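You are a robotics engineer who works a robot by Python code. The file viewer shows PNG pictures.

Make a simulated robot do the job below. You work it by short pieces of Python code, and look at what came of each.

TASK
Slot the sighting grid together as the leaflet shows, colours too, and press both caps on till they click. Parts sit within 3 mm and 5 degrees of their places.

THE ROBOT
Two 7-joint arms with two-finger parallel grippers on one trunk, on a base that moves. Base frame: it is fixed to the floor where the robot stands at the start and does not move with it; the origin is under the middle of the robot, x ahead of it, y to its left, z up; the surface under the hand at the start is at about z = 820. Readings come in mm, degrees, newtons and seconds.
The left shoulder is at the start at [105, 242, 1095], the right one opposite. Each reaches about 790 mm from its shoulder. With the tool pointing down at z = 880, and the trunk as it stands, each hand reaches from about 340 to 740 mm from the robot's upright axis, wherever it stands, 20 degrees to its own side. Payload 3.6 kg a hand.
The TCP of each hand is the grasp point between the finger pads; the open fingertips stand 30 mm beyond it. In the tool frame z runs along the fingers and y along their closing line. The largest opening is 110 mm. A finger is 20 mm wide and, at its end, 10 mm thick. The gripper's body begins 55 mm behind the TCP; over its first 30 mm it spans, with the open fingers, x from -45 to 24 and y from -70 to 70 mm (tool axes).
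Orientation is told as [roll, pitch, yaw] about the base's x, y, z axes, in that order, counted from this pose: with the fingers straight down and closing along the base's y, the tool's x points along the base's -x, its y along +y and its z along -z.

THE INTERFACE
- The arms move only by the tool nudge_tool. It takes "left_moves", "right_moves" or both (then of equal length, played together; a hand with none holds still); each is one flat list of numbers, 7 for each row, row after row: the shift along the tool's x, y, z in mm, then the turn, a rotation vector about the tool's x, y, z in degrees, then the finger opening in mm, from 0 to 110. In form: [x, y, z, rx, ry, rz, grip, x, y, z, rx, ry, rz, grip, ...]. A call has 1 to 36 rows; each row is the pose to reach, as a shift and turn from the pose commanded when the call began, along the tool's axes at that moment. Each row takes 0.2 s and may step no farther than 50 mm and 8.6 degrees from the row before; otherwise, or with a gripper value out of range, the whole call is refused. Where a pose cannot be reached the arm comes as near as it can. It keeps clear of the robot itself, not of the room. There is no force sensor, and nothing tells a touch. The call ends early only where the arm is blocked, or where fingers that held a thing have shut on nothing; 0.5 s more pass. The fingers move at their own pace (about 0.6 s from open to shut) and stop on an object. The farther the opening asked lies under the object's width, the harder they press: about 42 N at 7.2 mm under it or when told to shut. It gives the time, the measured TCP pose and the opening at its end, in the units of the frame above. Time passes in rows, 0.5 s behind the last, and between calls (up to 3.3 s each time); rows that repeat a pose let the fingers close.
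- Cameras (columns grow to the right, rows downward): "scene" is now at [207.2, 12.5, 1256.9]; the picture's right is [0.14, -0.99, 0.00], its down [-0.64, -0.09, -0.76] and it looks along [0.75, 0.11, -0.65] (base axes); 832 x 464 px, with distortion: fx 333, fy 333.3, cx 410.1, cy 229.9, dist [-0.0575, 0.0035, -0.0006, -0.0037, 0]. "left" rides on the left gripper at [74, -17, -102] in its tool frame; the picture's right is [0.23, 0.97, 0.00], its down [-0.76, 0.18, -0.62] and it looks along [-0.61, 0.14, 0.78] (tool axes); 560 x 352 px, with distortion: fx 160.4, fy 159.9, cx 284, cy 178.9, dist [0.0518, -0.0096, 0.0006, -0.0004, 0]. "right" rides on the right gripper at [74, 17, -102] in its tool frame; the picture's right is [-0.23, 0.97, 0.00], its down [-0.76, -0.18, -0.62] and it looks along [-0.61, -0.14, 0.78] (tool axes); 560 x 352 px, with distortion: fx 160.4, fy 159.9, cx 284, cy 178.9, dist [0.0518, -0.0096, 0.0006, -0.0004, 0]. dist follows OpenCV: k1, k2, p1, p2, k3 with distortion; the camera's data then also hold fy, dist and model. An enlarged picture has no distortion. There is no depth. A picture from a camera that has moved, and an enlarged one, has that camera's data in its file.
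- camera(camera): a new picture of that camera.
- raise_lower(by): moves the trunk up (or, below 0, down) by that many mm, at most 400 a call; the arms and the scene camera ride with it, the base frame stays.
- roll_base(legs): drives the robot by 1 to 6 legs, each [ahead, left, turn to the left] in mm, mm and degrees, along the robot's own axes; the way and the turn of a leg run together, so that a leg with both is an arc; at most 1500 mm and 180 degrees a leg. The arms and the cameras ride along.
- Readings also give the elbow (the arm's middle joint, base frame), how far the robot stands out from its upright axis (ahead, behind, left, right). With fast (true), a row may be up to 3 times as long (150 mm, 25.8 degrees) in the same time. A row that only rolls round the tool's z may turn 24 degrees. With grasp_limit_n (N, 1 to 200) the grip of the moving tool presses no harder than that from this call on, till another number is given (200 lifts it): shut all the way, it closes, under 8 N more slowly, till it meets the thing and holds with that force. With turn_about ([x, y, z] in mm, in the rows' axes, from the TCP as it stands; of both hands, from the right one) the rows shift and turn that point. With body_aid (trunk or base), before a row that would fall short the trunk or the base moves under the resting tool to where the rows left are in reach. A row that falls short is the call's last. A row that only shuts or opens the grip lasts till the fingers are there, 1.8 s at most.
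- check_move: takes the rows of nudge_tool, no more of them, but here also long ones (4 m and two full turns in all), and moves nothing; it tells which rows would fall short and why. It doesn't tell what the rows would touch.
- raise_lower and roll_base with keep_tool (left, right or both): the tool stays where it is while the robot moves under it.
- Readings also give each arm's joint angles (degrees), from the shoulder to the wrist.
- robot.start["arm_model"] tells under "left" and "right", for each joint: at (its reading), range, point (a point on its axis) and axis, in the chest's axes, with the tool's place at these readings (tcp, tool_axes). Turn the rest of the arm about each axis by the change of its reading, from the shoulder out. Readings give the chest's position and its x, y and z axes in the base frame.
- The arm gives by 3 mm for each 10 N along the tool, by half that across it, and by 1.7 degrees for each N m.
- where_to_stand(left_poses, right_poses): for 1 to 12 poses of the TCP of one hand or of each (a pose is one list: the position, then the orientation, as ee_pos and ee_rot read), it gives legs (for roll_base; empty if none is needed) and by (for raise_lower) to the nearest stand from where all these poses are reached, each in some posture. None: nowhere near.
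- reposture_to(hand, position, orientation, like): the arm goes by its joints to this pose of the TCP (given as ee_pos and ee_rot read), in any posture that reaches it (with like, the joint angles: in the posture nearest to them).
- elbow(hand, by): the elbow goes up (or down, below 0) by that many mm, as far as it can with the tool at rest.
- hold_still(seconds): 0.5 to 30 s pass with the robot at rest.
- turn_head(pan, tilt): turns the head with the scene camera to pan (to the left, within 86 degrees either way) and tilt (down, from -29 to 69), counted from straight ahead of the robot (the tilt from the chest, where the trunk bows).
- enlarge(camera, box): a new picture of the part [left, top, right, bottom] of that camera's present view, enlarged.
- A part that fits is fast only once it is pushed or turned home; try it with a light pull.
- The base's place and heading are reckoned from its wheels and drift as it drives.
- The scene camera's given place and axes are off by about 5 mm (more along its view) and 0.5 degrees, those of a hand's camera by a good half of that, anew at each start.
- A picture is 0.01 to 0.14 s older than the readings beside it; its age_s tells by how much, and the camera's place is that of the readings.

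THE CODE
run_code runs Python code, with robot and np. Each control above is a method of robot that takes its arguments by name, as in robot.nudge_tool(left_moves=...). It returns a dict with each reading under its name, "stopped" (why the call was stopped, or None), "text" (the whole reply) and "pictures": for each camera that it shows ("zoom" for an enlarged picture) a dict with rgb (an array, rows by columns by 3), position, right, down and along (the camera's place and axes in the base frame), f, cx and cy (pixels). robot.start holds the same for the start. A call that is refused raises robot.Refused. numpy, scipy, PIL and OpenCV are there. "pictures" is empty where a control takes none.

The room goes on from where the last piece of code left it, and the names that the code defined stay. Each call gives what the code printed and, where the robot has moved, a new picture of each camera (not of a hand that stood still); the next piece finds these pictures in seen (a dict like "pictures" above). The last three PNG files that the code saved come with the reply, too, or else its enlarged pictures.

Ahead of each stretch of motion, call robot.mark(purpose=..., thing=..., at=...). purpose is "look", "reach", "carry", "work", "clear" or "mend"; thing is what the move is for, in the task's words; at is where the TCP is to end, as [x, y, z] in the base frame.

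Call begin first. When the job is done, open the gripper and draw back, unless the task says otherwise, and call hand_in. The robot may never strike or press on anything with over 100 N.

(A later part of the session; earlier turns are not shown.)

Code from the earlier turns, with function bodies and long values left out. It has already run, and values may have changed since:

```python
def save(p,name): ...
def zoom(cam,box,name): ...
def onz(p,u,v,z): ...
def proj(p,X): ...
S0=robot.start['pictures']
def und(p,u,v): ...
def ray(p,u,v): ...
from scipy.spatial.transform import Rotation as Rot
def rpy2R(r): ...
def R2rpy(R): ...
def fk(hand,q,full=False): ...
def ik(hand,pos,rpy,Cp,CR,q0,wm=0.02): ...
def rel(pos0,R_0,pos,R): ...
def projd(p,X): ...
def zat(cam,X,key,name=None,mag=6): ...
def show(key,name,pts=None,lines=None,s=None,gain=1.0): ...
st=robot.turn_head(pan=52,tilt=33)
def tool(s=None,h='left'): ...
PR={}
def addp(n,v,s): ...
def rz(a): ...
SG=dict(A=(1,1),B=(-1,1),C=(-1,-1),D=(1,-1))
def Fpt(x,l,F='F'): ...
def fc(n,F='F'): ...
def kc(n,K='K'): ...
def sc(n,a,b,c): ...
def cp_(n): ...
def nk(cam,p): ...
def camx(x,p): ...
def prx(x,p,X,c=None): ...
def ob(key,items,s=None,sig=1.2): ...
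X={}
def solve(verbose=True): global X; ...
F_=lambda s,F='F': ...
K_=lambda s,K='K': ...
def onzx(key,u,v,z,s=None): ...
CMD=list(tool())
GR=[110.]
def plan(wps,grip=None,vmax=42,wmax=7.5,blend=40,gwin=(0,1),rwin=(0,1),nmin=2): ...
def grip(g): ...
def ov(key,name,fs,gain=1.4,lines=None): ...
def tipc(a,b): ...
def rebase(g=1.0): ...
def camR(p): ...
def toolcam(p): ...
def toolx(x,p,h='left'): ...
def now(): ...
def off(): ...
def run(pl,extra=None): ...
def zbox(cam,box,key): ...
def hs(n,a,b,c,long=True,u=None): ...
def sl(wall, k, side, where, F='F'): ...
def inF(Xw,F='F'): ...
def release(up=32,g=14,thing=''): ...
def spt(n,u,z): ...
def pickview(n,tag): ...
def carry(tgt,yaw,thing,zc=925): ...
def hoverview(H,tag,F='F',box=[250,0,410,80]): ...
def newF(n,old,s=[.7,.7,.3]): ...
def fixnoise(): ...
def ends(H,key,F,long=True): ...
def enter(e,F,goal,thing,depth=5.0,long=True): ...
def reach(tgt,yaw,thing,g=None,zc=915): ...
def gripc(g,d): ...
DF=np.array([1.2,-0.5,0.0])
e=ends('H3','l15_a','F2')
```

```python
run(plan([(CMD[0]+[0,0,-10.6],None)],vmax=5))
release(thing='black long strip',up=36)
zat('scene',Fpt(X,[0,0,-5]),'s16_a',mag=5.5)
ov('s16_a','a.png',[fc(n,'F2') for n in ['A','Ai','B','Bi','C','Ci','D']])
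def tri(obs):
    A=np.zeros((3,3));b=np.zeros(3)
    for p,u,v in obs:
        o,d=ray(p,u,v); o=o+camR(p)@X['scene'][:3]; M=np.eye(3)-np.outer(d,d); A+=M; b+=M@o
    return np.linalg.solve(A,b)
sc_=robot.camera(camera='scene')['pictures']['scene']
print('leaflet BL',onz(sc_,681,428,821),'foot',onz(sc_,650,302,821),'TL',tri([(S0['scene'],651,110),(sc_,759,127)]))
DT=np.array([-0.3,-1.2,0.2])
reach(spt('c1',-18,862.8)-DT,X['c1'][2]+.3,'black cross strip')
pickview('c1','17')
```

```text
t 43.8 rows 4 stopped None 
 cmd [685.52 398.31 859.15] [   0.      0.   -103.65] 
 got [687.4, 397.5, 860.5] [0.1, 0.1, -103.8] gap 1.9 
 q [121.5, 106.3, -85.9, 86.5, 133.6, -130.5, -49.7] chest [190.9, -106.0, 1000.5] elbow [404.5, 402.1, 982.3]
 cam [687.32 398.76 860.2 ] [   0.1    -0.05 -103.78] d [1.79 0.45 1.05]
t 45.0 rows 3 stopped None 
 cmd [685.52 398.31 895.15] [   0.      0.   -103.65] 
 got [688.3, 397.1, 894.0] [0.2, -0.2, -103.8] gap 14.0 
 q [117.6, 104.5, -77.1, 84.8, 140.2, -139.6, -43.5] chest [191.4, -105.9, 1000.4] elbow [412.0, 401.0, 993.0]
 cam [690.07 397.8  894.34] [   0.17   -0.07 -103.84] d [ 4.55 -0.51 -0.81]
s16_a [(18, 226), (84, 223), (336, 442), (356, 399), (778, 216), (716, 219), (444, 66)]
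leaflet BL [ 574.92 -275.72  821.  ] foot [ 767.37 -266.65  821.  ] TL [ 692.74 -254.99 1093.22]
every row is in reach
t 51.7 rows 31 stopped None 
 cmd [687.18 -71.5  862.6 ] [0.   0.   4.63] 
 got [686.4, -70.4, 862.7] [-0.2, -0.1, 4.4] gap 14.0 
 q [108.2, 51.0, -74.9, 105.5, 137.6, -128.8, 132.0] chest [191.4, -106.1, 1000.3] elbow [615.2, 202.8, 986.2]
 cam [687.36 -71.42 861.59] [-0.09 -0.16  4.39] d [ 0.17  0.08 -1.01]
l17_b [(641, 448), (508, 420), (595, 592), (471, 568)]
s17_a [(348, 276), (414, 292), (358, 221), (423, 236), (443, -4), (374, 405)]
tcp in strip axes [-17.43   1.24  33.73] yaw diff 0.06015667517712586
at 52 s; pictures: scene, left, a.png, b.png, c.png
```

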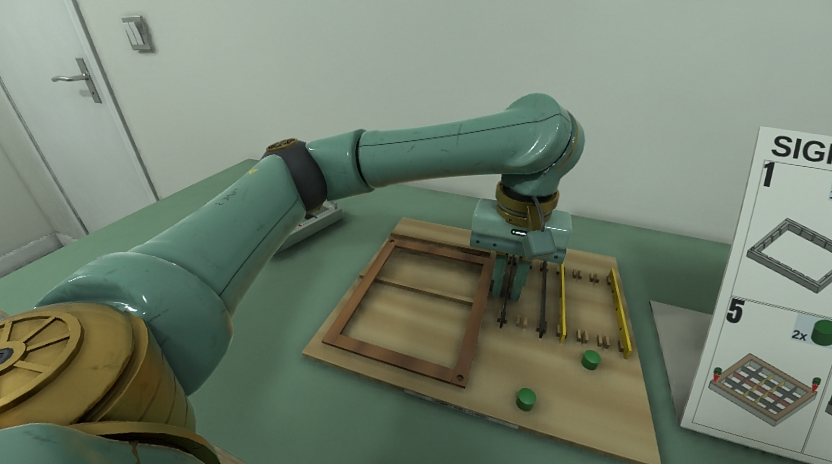

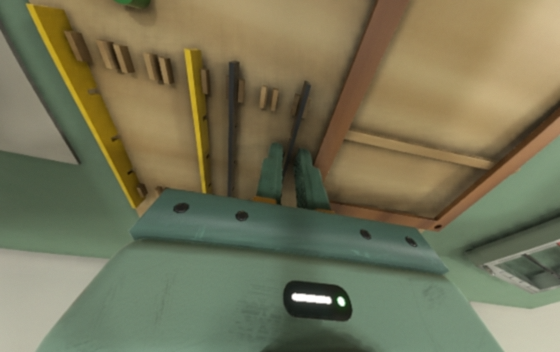

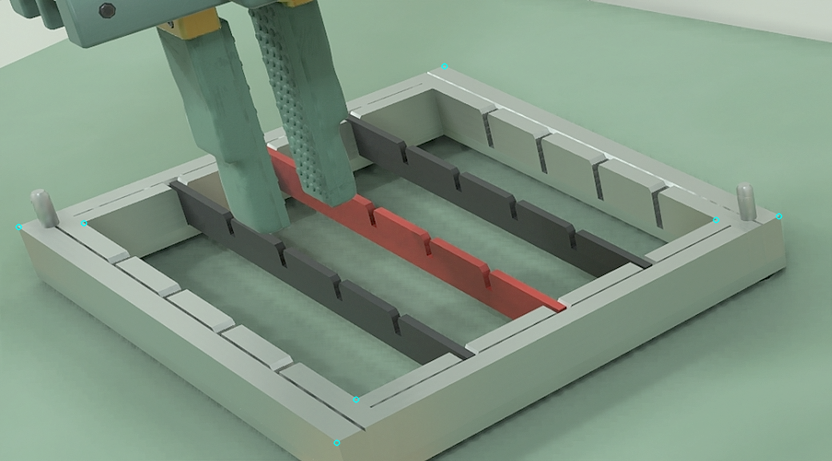

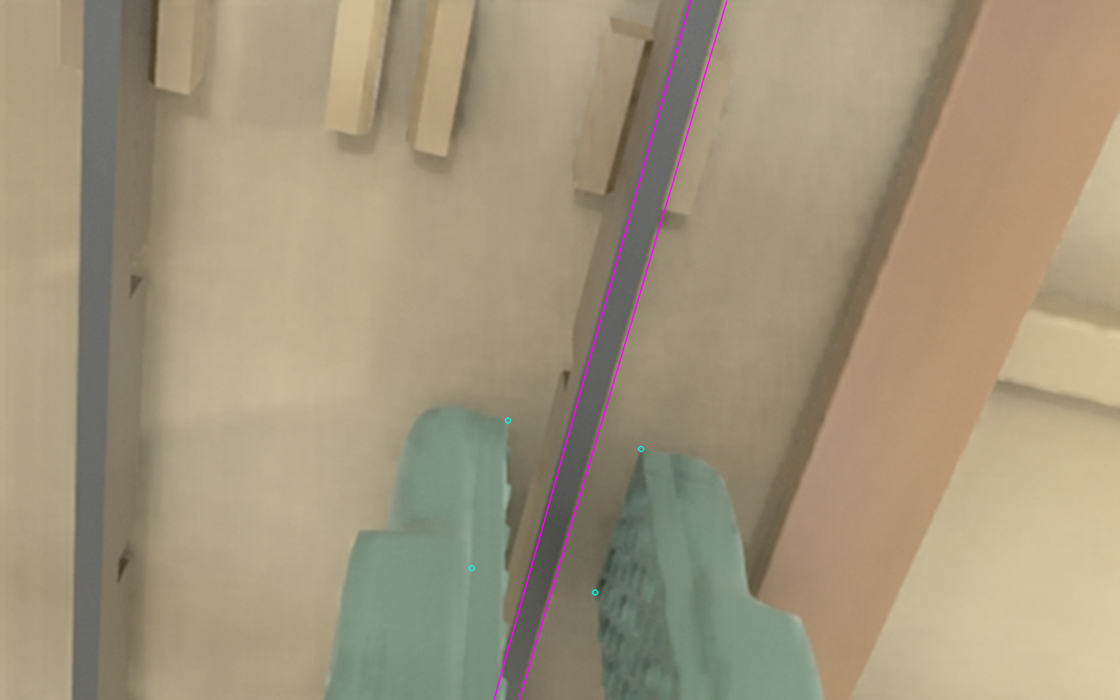

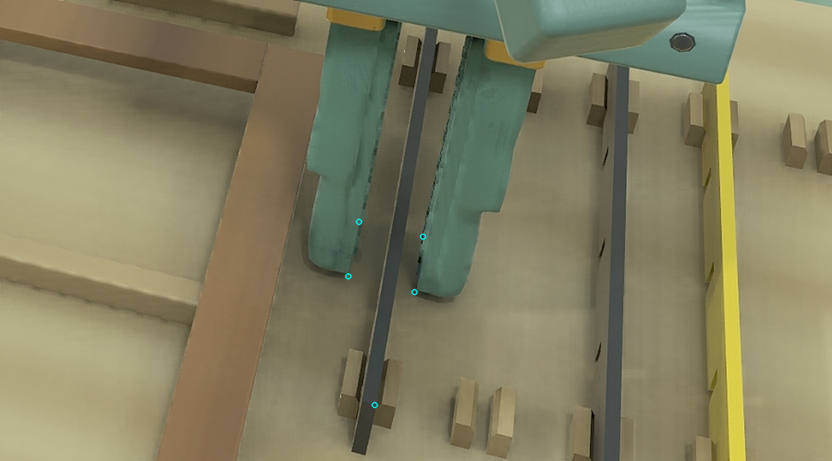

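```python
def plan(wps,grip=None,vmax=42,wmax=8.0,blend=40,gwin=(0,1),rwin=(0,1),nmin=2):
    pos,rpy=wps[-1]; pts=[CMD[0]]+[np.array(w,float) for w in wps[:-1]]+[np.array(pos,float)]
    R1=CMD[1] if rpy is None else (rpy if np.ndim(rpy)==2 else rpy2R(rpy))
    d=[pts[0]]
    for i in range(1,len(pts)-1):
        a,b,c=pts[i-1:i+2]; la,lc=np.linalg.norm(a-b),np.linalg.norm(c-b)
        p=b+(a-b)/la*min(blend,la*.5); q=b+(c-b)/lc*min(blend,lc*.5)
        d+=[(1-t)**2*p+2*t*(1-t)*b+t*t*q for t in np.linspace(0,1,15)]
    d=np.array(d+[pts[-1]]); s=np.r_[0,np.cumsum(np.linalg.norm(np.diff(d,axis=0),axis=1))]; Ltot=max(s[-1],1e-6); s=s/Ltot
    rv=Rot.from_matrix(CMD[1].T@R1).as_rotvec(); g1=GR[0] if grip is None else grip; ang=np.degrees(np.linalg.norm(rv))
    w=lambda u,win:np.clip((u-win[0])/(win[1]-win[0]),0,1)
    uu=np.linspace(0,1,401); m=np.r_[0,np.cumsum(np.maximum(np.diff(uu)*Ltot/vmax,np.diff(w(uu,rwin))*ang/wmax))]; m/=m[-1]
    for n in range(nmin,37):
        k=np.arange(n); sp=np.minimum(1,np.minimum((k+.6)/3.,(n-1-k+.5)/3.5)); u=np.interp(np.r_[0,np.cumsum(sp)]/sp.sum(),m,uu)
        Q=np.stack([np.interp(u,s,d[:,j]) for j in range(3)],1); a=w(u,rwin)
        if np.linalg.norm(np.diff(Q,axis=0),axis=1).max()<=vmax and np.diff(a).max()*ang<=wmax: break
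    rows=[]
    for q,ai,ui in zip(Q[1:],a[1:],u[1:]):
        rows+=list(CMD[1].T@(q-CMD[0]))+list(np.degrees(rv*ai))+[GR[0]+(g1-GR[0])*w(ui,gwin)]
    return [float(v) for v in rows],pts[-1],R1,g1
gripc(0,rz(X['c1'][2])@[0,-1.3,0])
assert st['left_finger_gap']>0.6
zbox('left',[0,0,230,352],'l18_x'); show('l18_x','a.png')
zbox('scene',[620,100,832,450],'s18_x'); show('s18_x','b.png')
zbox('scene',[440,150,620,320],'s18_y'); show('s18_y','c.png')
```

```text
t 52.1 rows 2 stopped None 
 cmd [687.28 -72.79 862.6 ] [0.   0.   4.63] 
 got [686.9, -70.8, 862.9] [-0.1, -0.1, 4.4] gap 2.1 
 q [108.3, 50.8, -75.1, 105.2, 137.7, -128.9, 132.1] chest [192.0, -105.8, 1000.1] elbow [617.7, 202.0, 992.0]
 cam [688.08 -70.42 862.83] [-0.07 -0.12  4.37] d [0.8  2.37 0.23]
at 52 s; pictures: scene, left, a.png, b.png, c.png
```

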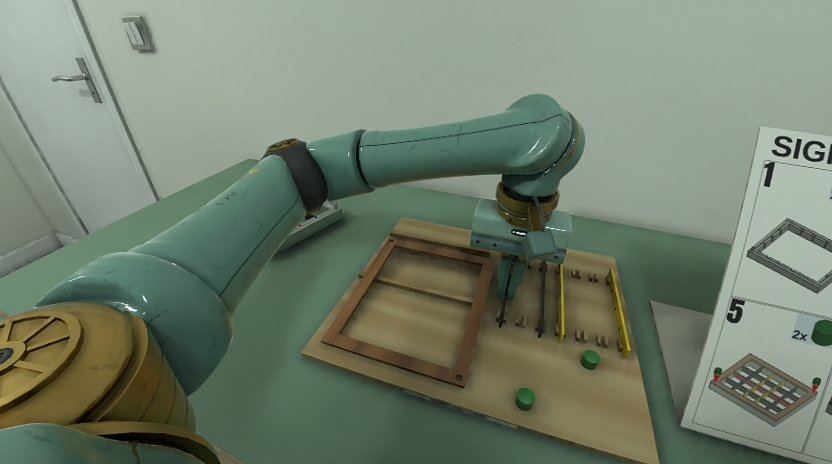

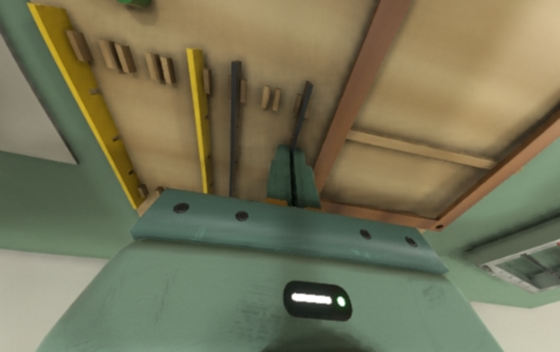

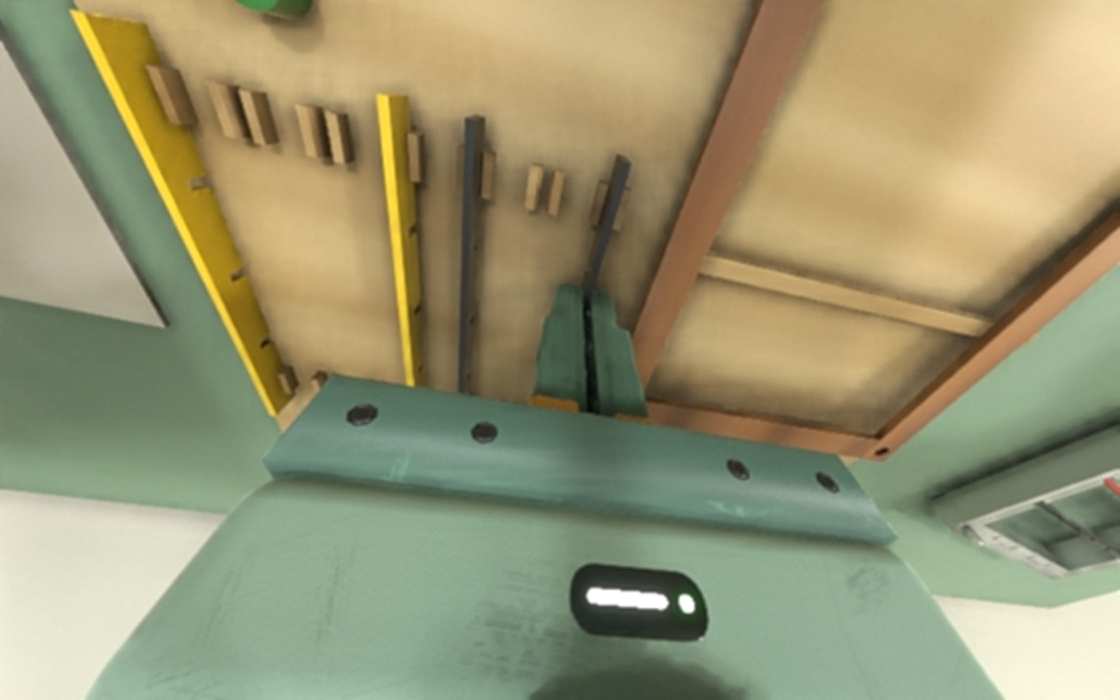

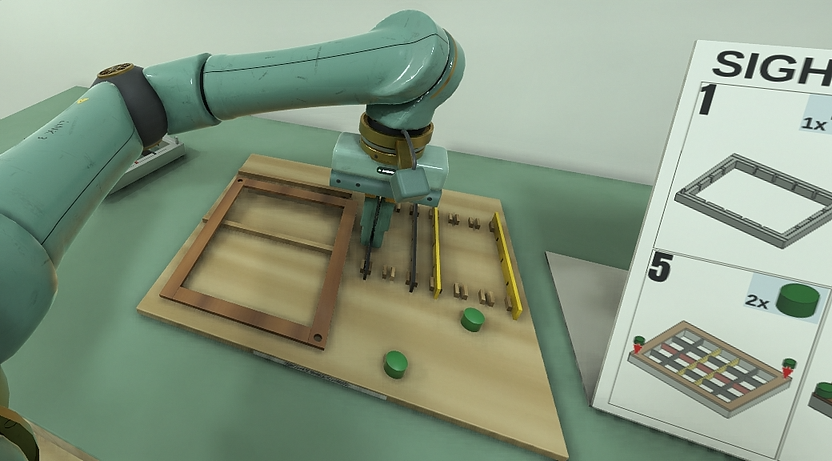

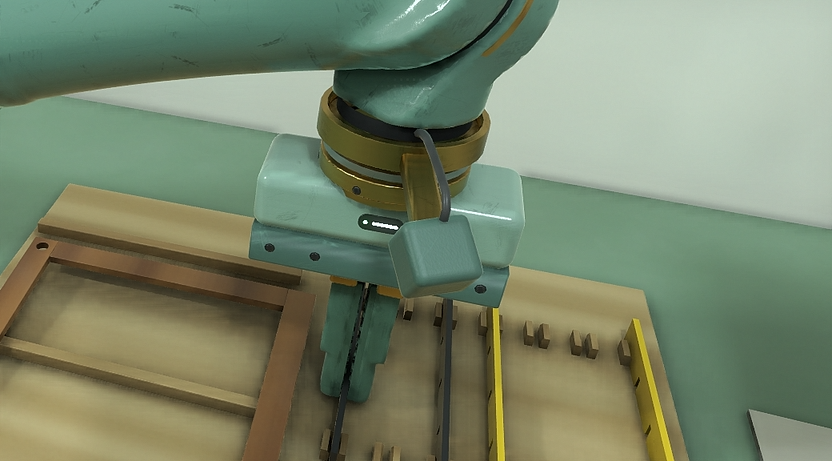

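```python
def addH(n,x,z): addp(n,[x,0,z,0,0,0],[1.5,.3,1.,.5,1,.15]); X[n]=PR[n][0].copy()
addH('H4',-17.4,33.5)
DF=np.array([1.5,-0.2,0.3])
carry(Fpt(X,[54,17.4,33.5+5],'F2')-DF,X['F2'][2]-90+0.3,'black cross strip')
def hoverx(H,tag,F,k):
    zbox('left',[235,55,385,150],'l%s_a'%tag)
    zbox('left',[170,130,400,235],'l%s_b'%tag)
    zat('scene',Fpt(X,[0,0,0],F),'s%s_a'%tag,mag=5.5)
    h=lambda a,b,c: hs(H,a,b,c,False)
    ov('l%s_a'%tag,'a.png',[h(1,1,1),h(1,-1,1),h(1,-1,0)]+[sl('+v',j,s,'top',F) for j in(-1.5,-.5,.5,1.5) for s in(-1,1)],gain=1.5)
    ov('l%s_b'%tag,'b.png',[fc('Cib',F),fc('Dib',F)]+[sl('-v',j,0,'bot',F) for j in(-1.5,-.5,.5,1.5)],gain=1.5)
    ov('s%s_a'%tag,'c.png',[fc(n,F) for n in ['A','Ai','B','Bi','C','Ci','D','Di']]+[h(1,1,1),h(1,-1,1),h(1,-1,0),h(-1,-1,1),h(-1,-1,0)])
hoverx('H4','19','F2',1.5)
```

```text
every row is in reach
t 56.1 rows 18 stopped None 
 cmd [716.67 446.48 880.73] [  0.     0.   -13.65] 
 got [719.2, 446.2, 879.5] [0.0, -0.1, -14.1] gap 2.2 
 q [117.7, 98.5, -78.5, 66.6, 131.7, -134.3, 29.8] chest [192.0, -106.0, 1000.1] elbow [444.3, 389.7, 995.2]
 cam [718.74 447.11 880.3 ] [  0.04  -0.07 -14.01] d [ 2.07  0.62 -0.43]
l19_a [(590, 215), (557, 206), (538, 180), (-672, -75), (-599, -55), (-251, 37), (-183, 55), (135, 140), (197, 156), (490, 234), (547, 249)]
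l19_b [(-50, 340), (617, 449), (86, 379), (228, 402), (364, 423), (494, 444)]
s19_a [(18, 237), (83, 234), (336, 453), (355, 410), (778, 227), (715, 230), (444, 77), (432, 99), (92, 220), (96, 222), (111, 262), (488, 72), (496, 108)]
at 56 s; pictures: scene, left, a.png, b.png, c.png
```

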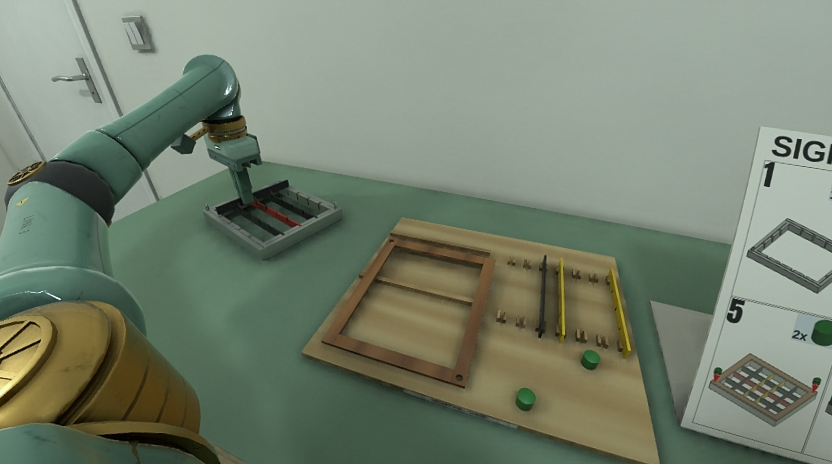

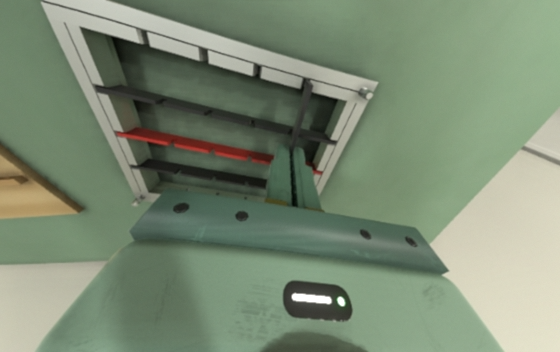

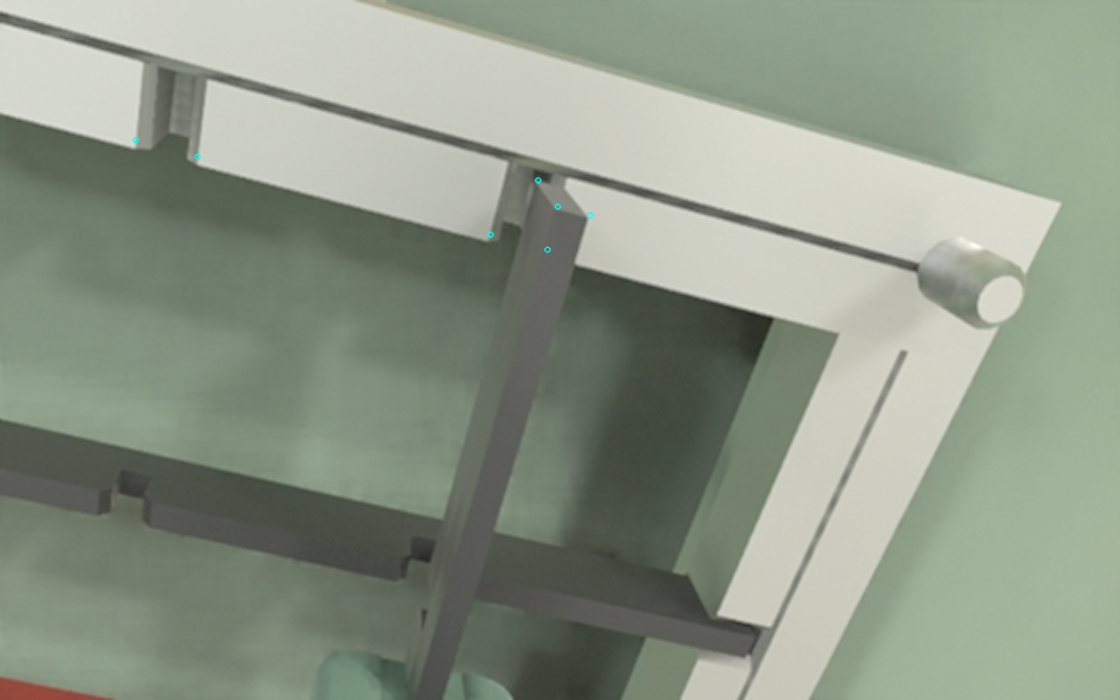

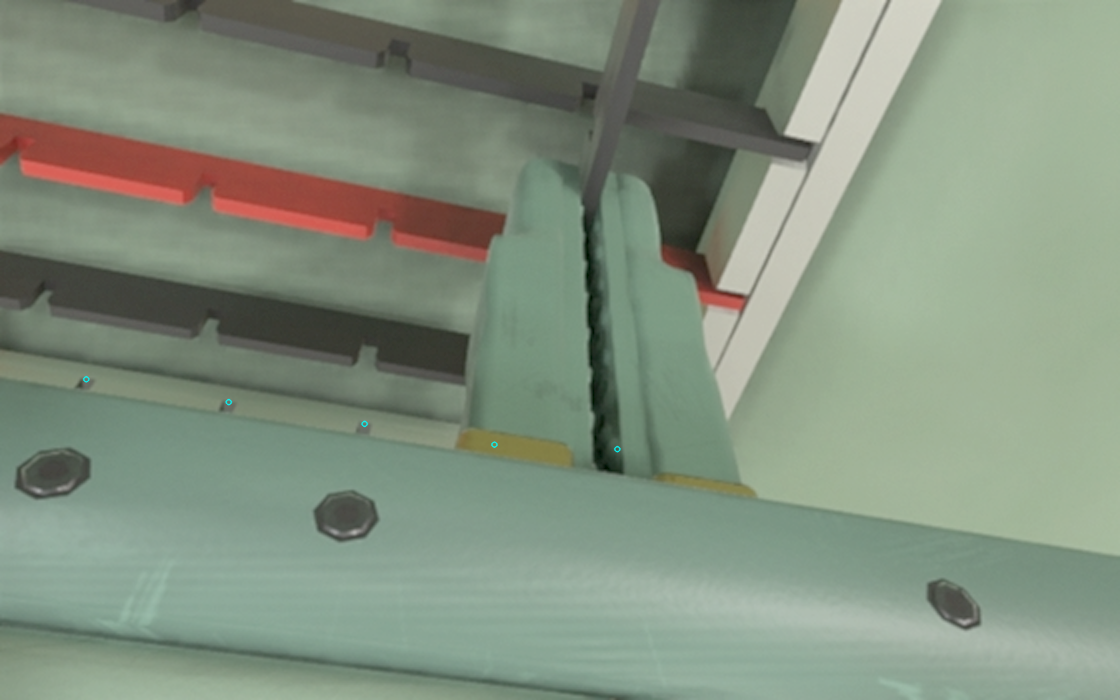

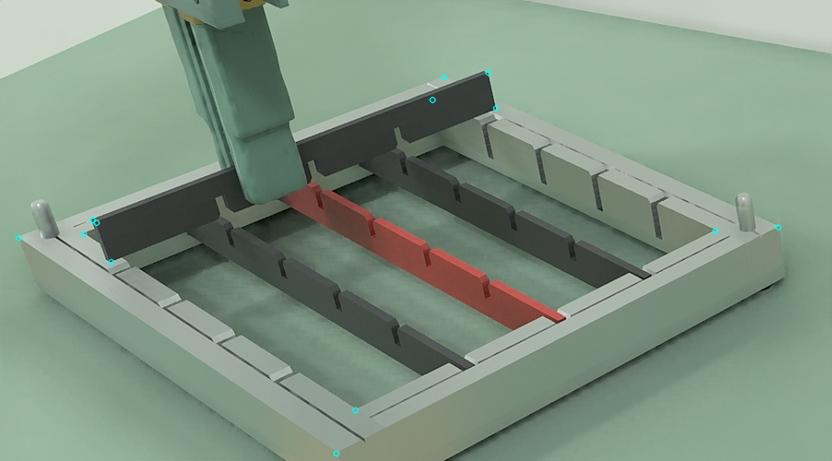

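```python
addp('pin',[8,14],[1,3])
def pin(n,F='F',top=1):
    a,b=SG[n]
    return lambda x,p: Fpt(x,[a*(x['Fd'][0]/2-x['pin'][0]),b*(x['Fd'][1]/2-x['pin'][0]),top*x['pin'][1]],F)
def hx(H): return lambda a,b,c: hs(H,a,b,c,False)
h=hx('H4'); F='F2'
ob('l19_a',F_('A 1062 203,Ai 838 333',F)+[(h(1,1,1),588,218),(h(1,-1,1),555,209),(h(1,-1,0),537,182),(sl('+v',.5,-1,'top',F),133,148),(sl('+v',.5,1,'top',F),195,164),(sl('+v',1.5,-1,'top',F),489,241),(pin('A',F),1000,299)])
ob('l19_b',[(sl('-v',-1.5,0,'bot',F),88,379),(sl('-v',-.5,0,'bot',F),230,402),(sl('-v',.5,0,'bot',F),365,424)])
ob('s19_a',F_('A 19 237,Ai 84 234,B 336 453,Bi 355 410,C 778 227,Ci 715 230,D 444 77',F)+[(h(1,-1,1),97,220),(h(1,-1,0),112,260),(h(-1,-1,1),489,71),(h(-1,-1,0),497,107),(pin('C',F),742,196),(pin('A',F),38,202)])
ob('f2_a',[(pin('A'),250,180)]); ob('f2_b',[(pin('C'),652,168)]); ob('l2_c',[(pin('C'),571,645)])
def fixnoise():
    for n in PR:
        if n.startswith('n_left'): PR[n]=(PR[n][0],np.array([.8,.8,.8,.08,.08,.08]))
        if n.startswith('n_scene') and n!='n_scene_3.8': PR[n]=(PR[n][0],np.array([.3,.3,.3,.05,.05,.05]))
fixnoise(); solve(['F2','H4','zt','n_left_%.1f'%st['t'],'Sd','pin','left'])
e=ends('H4','l19_a',F,False)
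enter(e,F,[1.5*X['slot'][0],0],'black cross strip',long=False)
hoverx('H4','20',F,1.5); e=ends('H4','l20_a',F,False)
```

```text
rms 0.59
  out 2 fr_a (127.0, 240.0) [-2.97 -0.98]
  out 8 fr_b (722.0, 241.0) [ 1.36 -2.67]
  out 72 h1_e (294.0, 221.0) [-4.4 -1.5]
F2 [722.18 389.77  76.04] +- [0.36 0.36 0.08]
H4 [-17.8   -0.1   33.37  -0.05   0.02   0.02] +- [0.27 0.21 0.55 0.44 0.2  0.12]
zt [820.56] +- [0.58]
n_left_56.1 [-0.41  0.19  0.23 -0.01 -0.   -0.05] +- [0.41 0.41 0.43 0.08 0.08 0.06]
Sd [193.14 156.76   2.94  15.76] +- [0.4  0.37 0.09 0.13]
pin [ 7.91 13.48] +- [0.11 0.21]
left [-3.25 -0.79  0.41  0.18 -0.19  0.01 -0.  ] +- [0.23 0.39 0.55 0.09 0.07 0.08 0.  ]
ends [[ 54.95  78.15   4.67]
 [ 54.63 -78.6    4.8 ]]
corr [-0.88  0.23] 0.1163674753311673
t 57.4 rows 4 stopped None 
 cmd [716.24 445.68 870.99] [  0.     0.   -13.53] 
 got [716.9, 445.0, 870.5] [0.1, -0.1, -14.0] gap 2.2 
 q [117.1, 99.1, -80.2, 67.6, 130.5, -130.9, 28.3] chest [191.9, -105.7, 1000.1] elbow [440.3, 389.0, 993.6]
 cam [718.6  445.97 870.56] [  0.06  -0.03 -13.93] d [ 2.36  0.29 -0.43]
l20_a [(587, 219), (555, 210), (536, 183), (-735, -74), (-655, -53), (-280, 46), (-208, 65), (133, 156), (199, 173), (511, 256), (571, 272)]
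l20_b [(-68, 365), (622, 475), (72, 405), (220, 428), (361, 450), (496, 471)]
s20_a [(19, 237), (85, 233), (337, 453), (356, 410), (779, 227), (716, 230), (445, 77), (433, 99), (105, 244), (109, 247), (123, 285), (497, 94), (504, 129)]
ends [[ 53.61  77.6   -5.25]
 [ 53.64 -79.16  -5.21]]
at 57 s; pictures: scene, left, a.png, b.png, c.png
```

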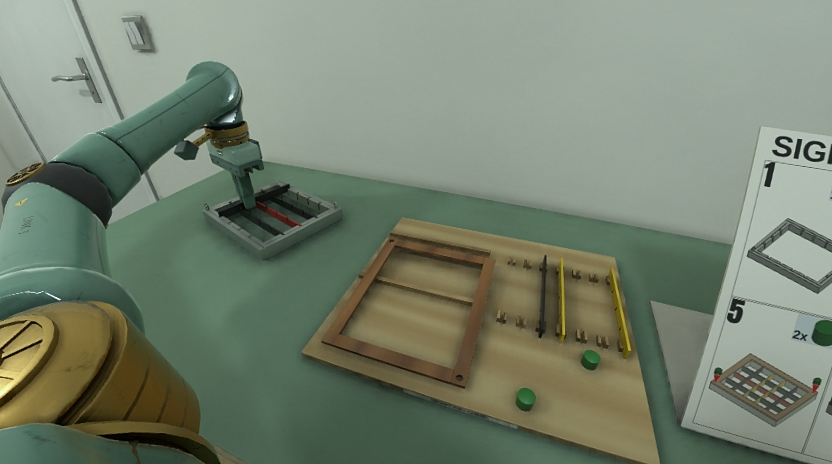

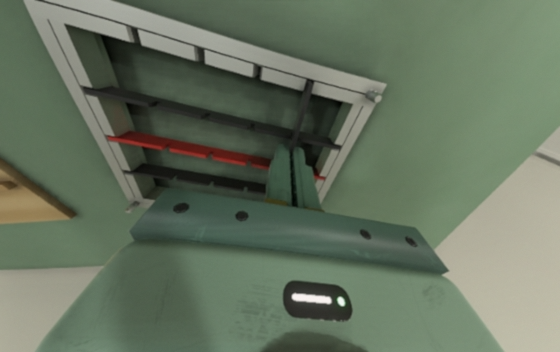

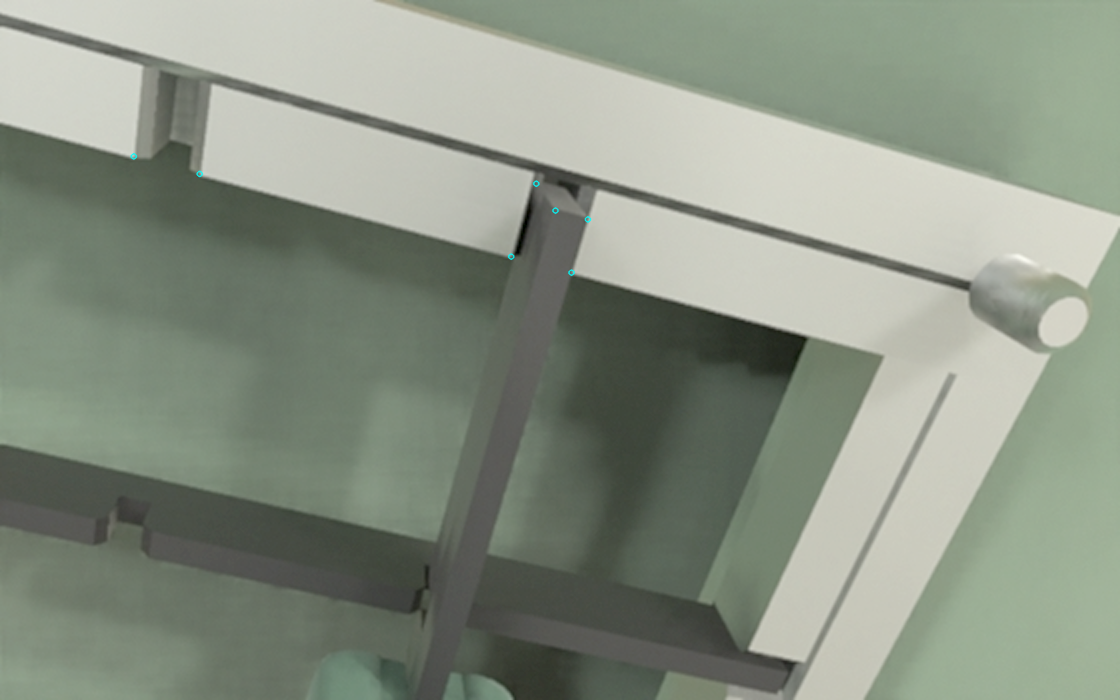

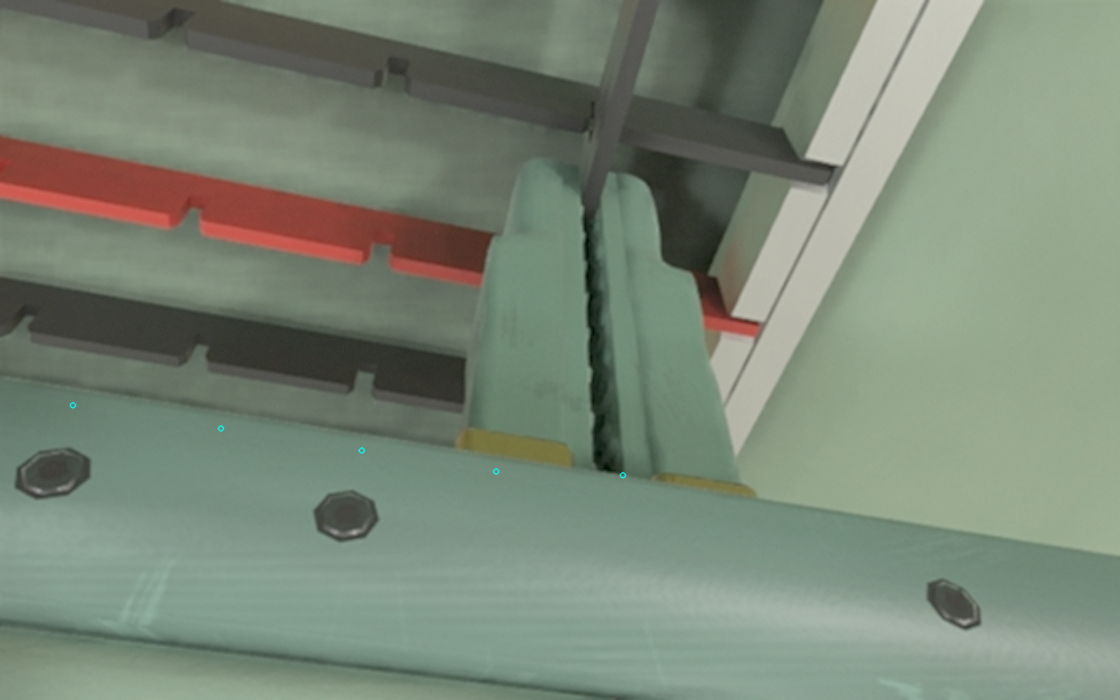

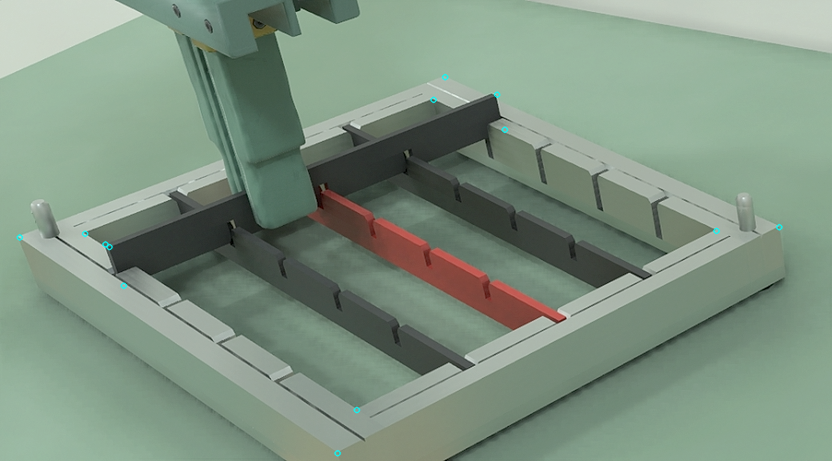

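```python
RF=rz(X[F][2])
run(plan([(CMD[0]+RF@[0.2,0.6,-10.9],None)],vmax=4))
def check(tag,F):
    zat('scene',Fpt(X,[0,0,-5],F),'s%s_a'%tag,mag=5.5)
    ov('s%s_a'%tag,'a.png',[fc(n,F) for n in ['A','Ai','B','Bi','C','Ci','D']])
zat('scene',Fpt(X,[0,0,-5],F),'s21_0',mag=5.5); e=ends('H4','s21_0',F,False)
assert e[:,2].max()<-14
release(thing='black cross strip',up=36)
check('21',F)
DT=np.array([0.,0.8,0.0])
reach(spt('c3',-18,862.8)-DT,X['c3'][2]+.3,'yellow cross strip')
pickview('c3','22')
```

```text
t 58.7 rows 5 stopped None 
 cmd [715.7  446.02 860.09] [  0.     0.   -13.53] 
 got [717.8, 445.5, 861.8] [0.0, -0.1, -14.0] gap 2.2 
 q [116.5, 99.6, -82.0, 67.9, 129.5, -127.4, 26.1] chest [191.8, -106.1, 1000.2] elbow [439.7, 390.4, 993.8]
 cam [718.7  446.81 860.99] [  0.01   0.01 -13.99] d [3.   0.79 0.9 ]
ends [[ 54.48  77.73 -14.77]
 [ 54.33 -79.03 -14.86]]
t 60.2 rows 4 stopped None 
 cmd [715.7  446.02 896.09] [  0.     0.   -13.53] 
 got [716.5, 446.0, 895.9] [0.0, -0.2, -14.0] gap 14.1 
 q [115.9, 97.7, -74.0, 65.9, 134.0, -139.1, 33.1] chest [191.9, -106.0, 1000.1] elbow [448.3, 385.3, 998.1]
 cam [717.93 445.9  895.82] [ -0.13  -0.04 -13.88] d [ 2.23 -0.12 -0.27]
s21_a [(15, 226), (81, 222), (333, 442), (352, 399), (775, 216), (713, 219), (441, 65)]
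every row is in reach
t 64.3 rows 19 stopped None 
 cmd [ 692.58 -147.05  862.8 ] [0.   0.   4.67] 
 got [689.9, -147.8, 864.2] [-0.1, -0.1, 4.3] gap 14.1 
 q [110.5, 37.5, -77.5, 94.3, 135.7, -127.7, 133.7] chest [192.6, -105.6, 998.3] elbow [628.9, 130.0, 996.0]
 cam [ 691.09 -147.45  864.81] [-0.08 -0.03  4.45] d [-1.49 -0.4   2.01]
l22_b [(641, 449), (507, 420), (595, 592), (471, 568)]
s22_a [(343, 274), (416, 291), (342, 214), (413, 231), (380, -24), (398, 419)]
tcp in strip axes [-19.58  -1.08  37.17] yaw diff 0.08351267918571637
at 64 s; pictures: scene, left, a.png, b.png, c.png
```

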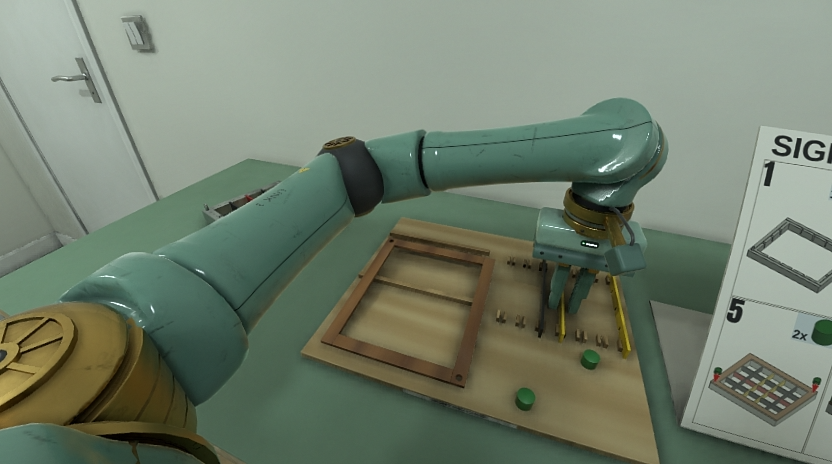

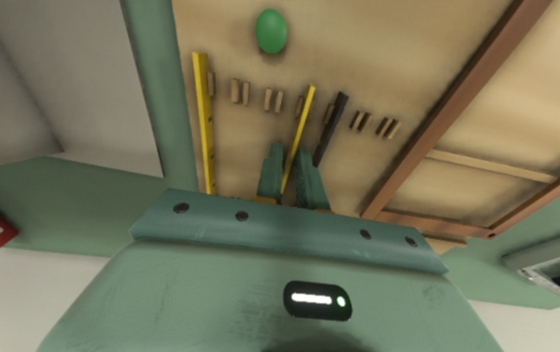

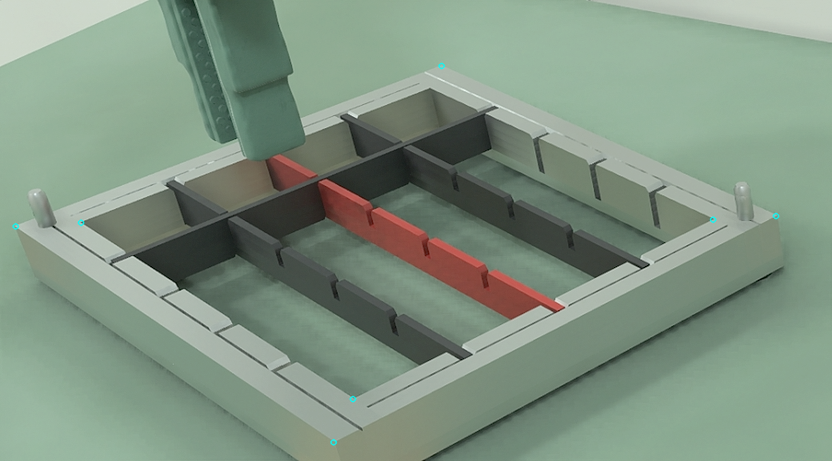

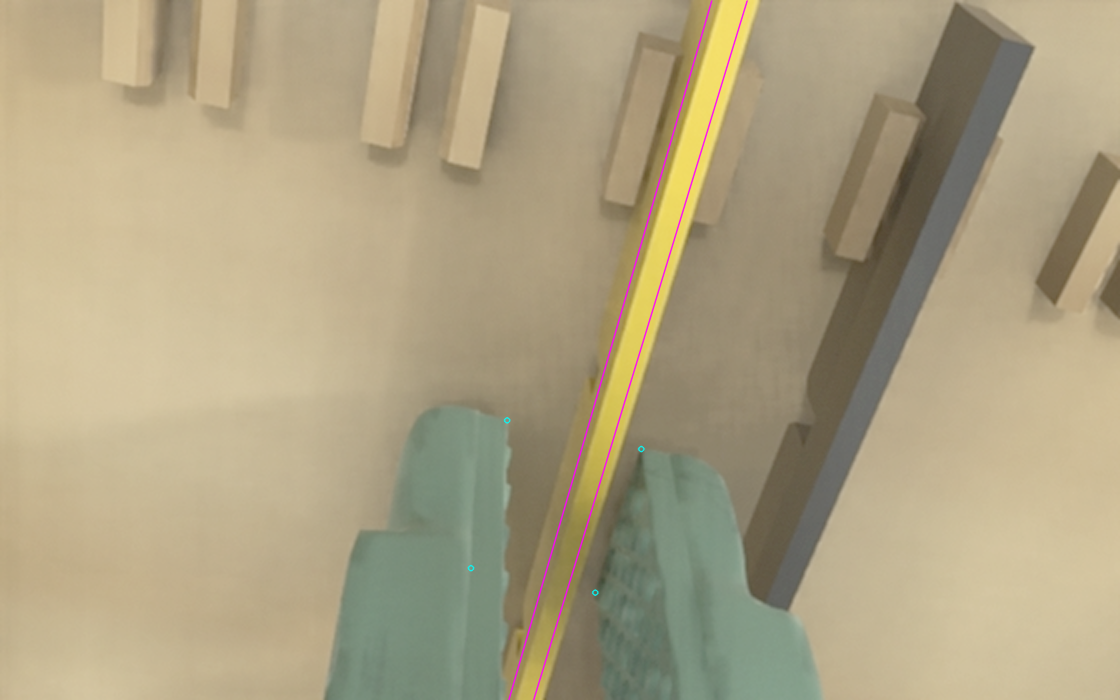

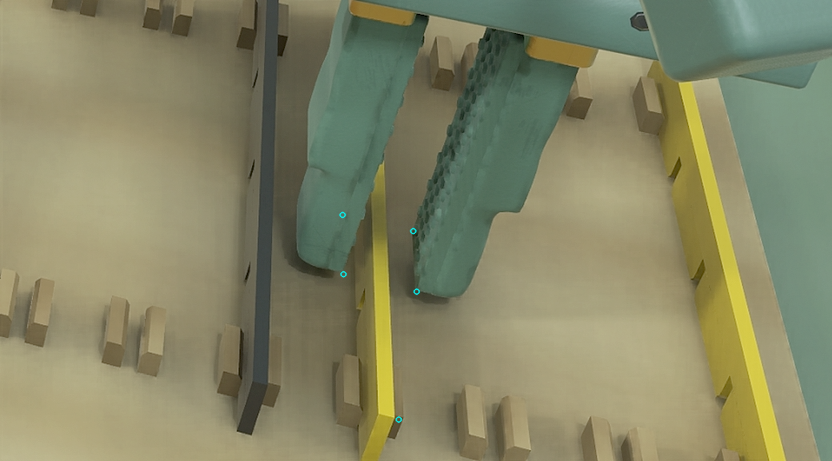

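```python
zbox('left',[0,0,230,220],'l22_x')
zbox('left',[230,0,330,60],'l22_cap')
zbox('left',[160,30,250,86],'l22_c4')
zbox('scene',[520,90,832,330],'s22_x')
gripc(0,rz(X['c3'][2])@[0.5,1.8,-1])
assert st['left_finger_gap']>0.6
addH('H5',-19.0,35)
DF=np.array([2.1,0.2,0.0])
carry(Fpt(X,[18,19,35+5],F)-DF,X[F][2]-90+0.4,'yellow cross strip')
hoverx('H5','23',F,.5)
```

```text
t 64.8 rows 2 stopped None 
 cmd [ 692.94 -145.22  861.8 ] [0.   0.   4.67] 
 got [691.3, -145.3, 864.3] [-0.2, -0.1, 4.3] gap 2.2 
 q [110.4, 37.6, -77.4, 94.2, 135.6, -127.6, 133.4] chest [192.1, -105.5, 998.5] elbow [629.5, 130.2, 996.0]
 cam [ 690.95 -146.63  864.39] [-0.11 -0.09  4.35] d [-1.99 -1.41  2.59]
every row is in reach
t 69.1 rows 19 stopped None 
 cmd [705.98 411.62 882.44] [  0.     0.   -13.56] 
 got [708.3, 410.6, 882.0] [0.1, -0.3, -13.8] gap 1.9 
 q [109.3, 102.0, -73.5, 78.0, 135.1, -131.4, 36.9] chest [191.3, -104.2, 999.2] elbow [425.1, 396.4, 1001.4]
 cam [708.14 411.5  881.89] [  0.1   -0.28 -13.96] d [ 2.15 -0.12 -0.55]
l23_a [(581, 231), (549, 222), (531, 195), (-230, 61), (-164, 78), (148, 161), (209, 177), (496, 253), (552, 268), (817, 338), (868, 351)]
l23_b [(104, 364), (734, 467), (235, 401), (369, 423), (497, 443), (620, 463)]
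s23_a [(20, 238), (85, 234), (337, 453), (357, 410), (779, 227), (716, 231), (445, 77), (433, 100), (146, 254), (150, 257), (165, 297), (544, 96), (552, 132)]
at 69 s; pictures: scene, left, a.png, b.png, c.png
```

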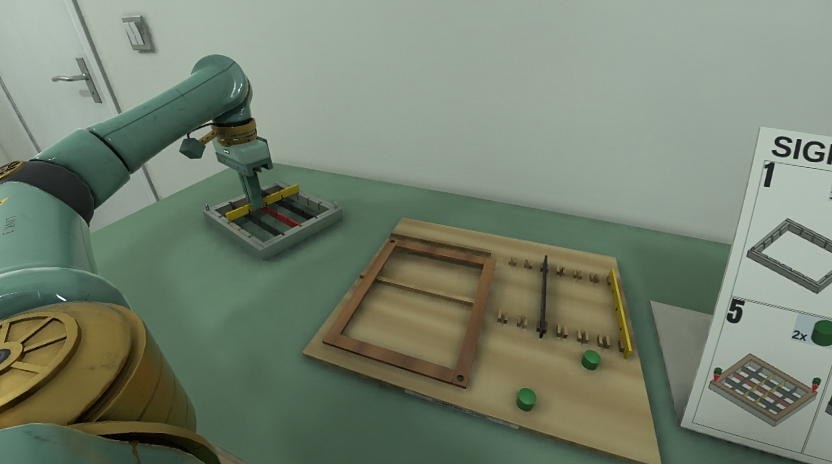

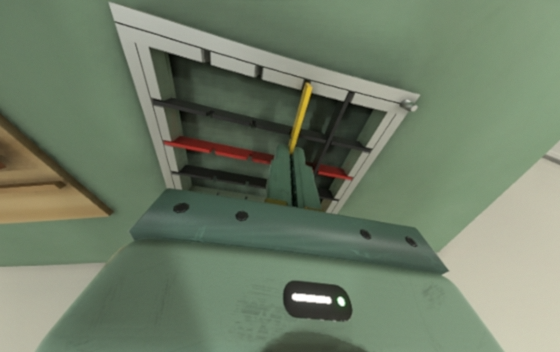

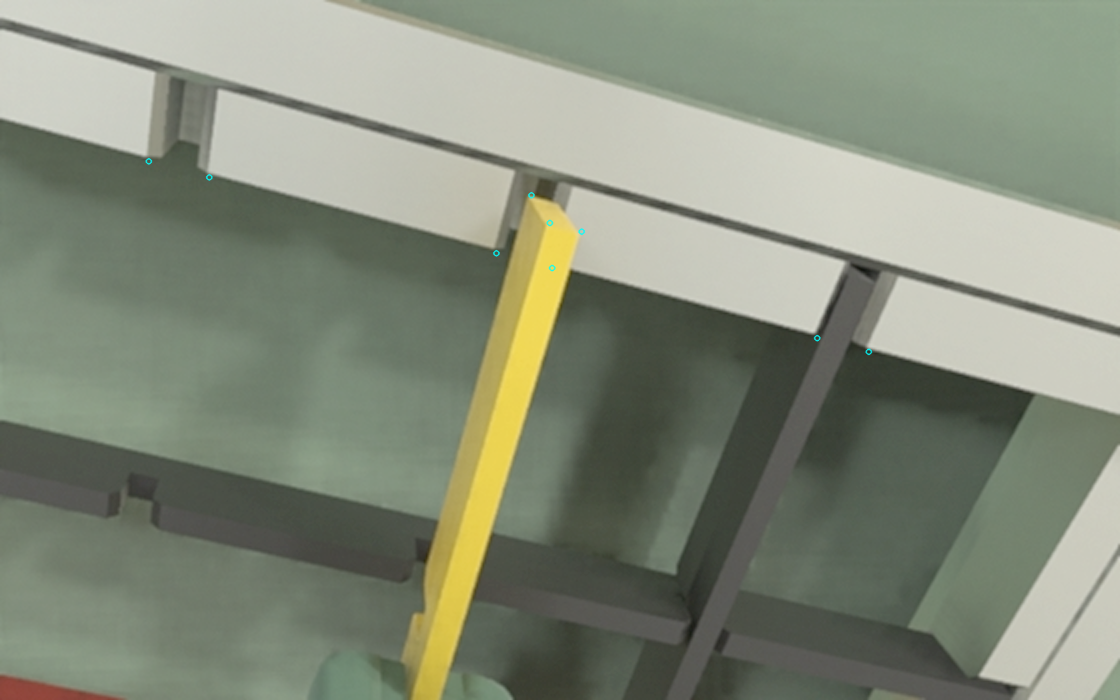

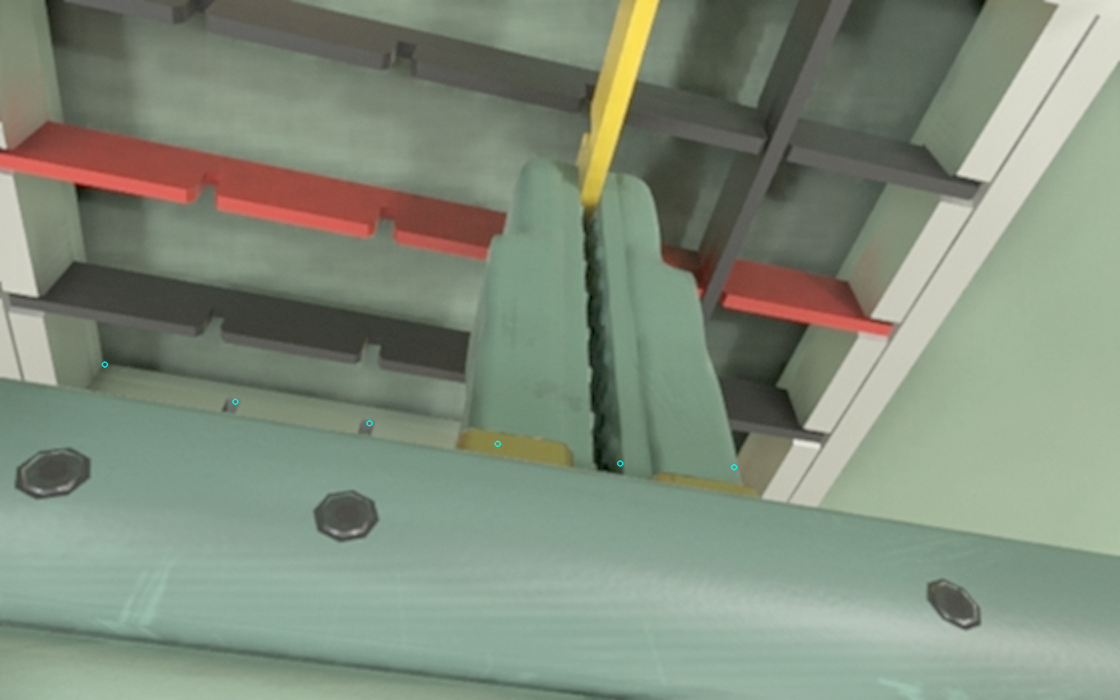

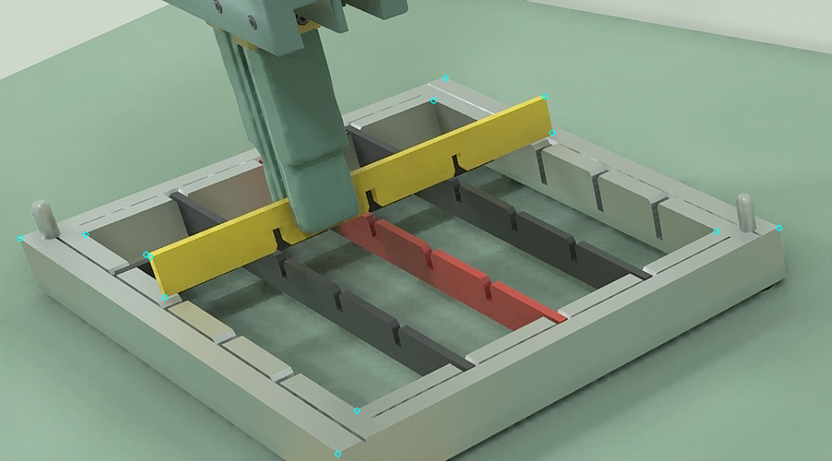

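```python
h=hx('H5')
ob('l23_a',[(h(1,1,1),580,233),(h(1,-1,1),547,224),(h(1,-1,0),530,196),(sl('+v',-.5,-1,'top',F),148,156),(sl('+v',-.5,1,'top',F),208,172),(sl('+v',.5,-1,'top',F),496,249),(sl('+v',1.5,-1,'top',F),815,334),(sl('+v',1.5,1,'top',F),867,348)])
ob('l23_b',[(fc('Cib',F),104,363),(sl('-v',-1.5,0,'bot',F),235,400),(sl('-v',-.5,0,'bot',F),369,422)])
ob('s23_a',F_('A 20 238,Ai 85 234,B 337 453,Bi 356 410,C 779 227,Ci 716 231,D 445 77',F)+[(h(1,-1,1),150,256),(h(1,-1,0),165,297),(h(-1,-1,1),545,97),(h(-1,-1,0),553,132)])
fixnoise(); solve(['F2','H5','n_left_%.1f'%st['t']])
e=ends('H5','l23_a',F,False)
enter(e,F,[.5*X['slot'][0],0.2],'yellow cross strip',long=False)
hoverx('H5','24',F,.5); e=ends('H5','l24_a',F,False)
```

```text
rms 0.57
  out 2 fr_a (127.0, 240.0) [-2.97 -0.95]
  out 8 fr_b (722.0, 241.0) [ 1.36 -2.69]
  out 72 h1_e (294.0, 221.0) [-4.4 -1.5]
F2 [722.12 389.75  76.04] +- [0.33 0.33 0.07]
H5 [-19.13  -0.03  35.37  -0.02   0.12   0.  ] +- [0.26 0.21 0.55 0.44 0.2  0.12]
n_left_69.1 [0.24 0.07 0.19 0.   0.   0.  ] +- [0.36 0.36 0.43 0.08 0.08 0.07]
ends [[ 17.88  77.68   4.12]
 [ 17.9  -79.07   4.53]]
corr [0.09 0.89] -0.006332075321252691
t 70.1 rows 4 stopped None 
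 cmd [705.14 411.92 873.11] [  0.     0.   -13.57] 
 got [707.6, 411.9, 873.7] [0.0, -0.3, -13.8] gap 1.9 
 q [109.2, 102.5, -75.1, 78.6, 133.8, -128.6, 35.2] chest [191.4, -104.1, 999.1] elbow [422.5, 399.9, 1000.2]
 cam [707.12 411.51 872.01] [  0.09  -0.22 -13.8 ] d [ 1.99 -0.41 -1.11]
l24_a [(580, 232), (548, 224), (530, 196), (-267, 80), (-197, 99), (136, 187), (200, 204), (505, 284), (564, 300), (843, 374), (897, 388)]
l24_b [(88, 391), (738, 495), (223, 430), (362, 452), (494, 472), (621, 492)]
s24_a [(19, 238), (84, 234), (337, 454), (356, 410), (778, 227), (716, 231), (444, 78), (433, 100), (152, 281), (157, 284), (171, 323), (547, 121), (555, 157)]
ends [[ 17.35  78.92  -5.9 ]
 [ 17.8  -77.83  -5.64]]
at 70 s; pictures: scene, left, a.png, b.png, c.png
```

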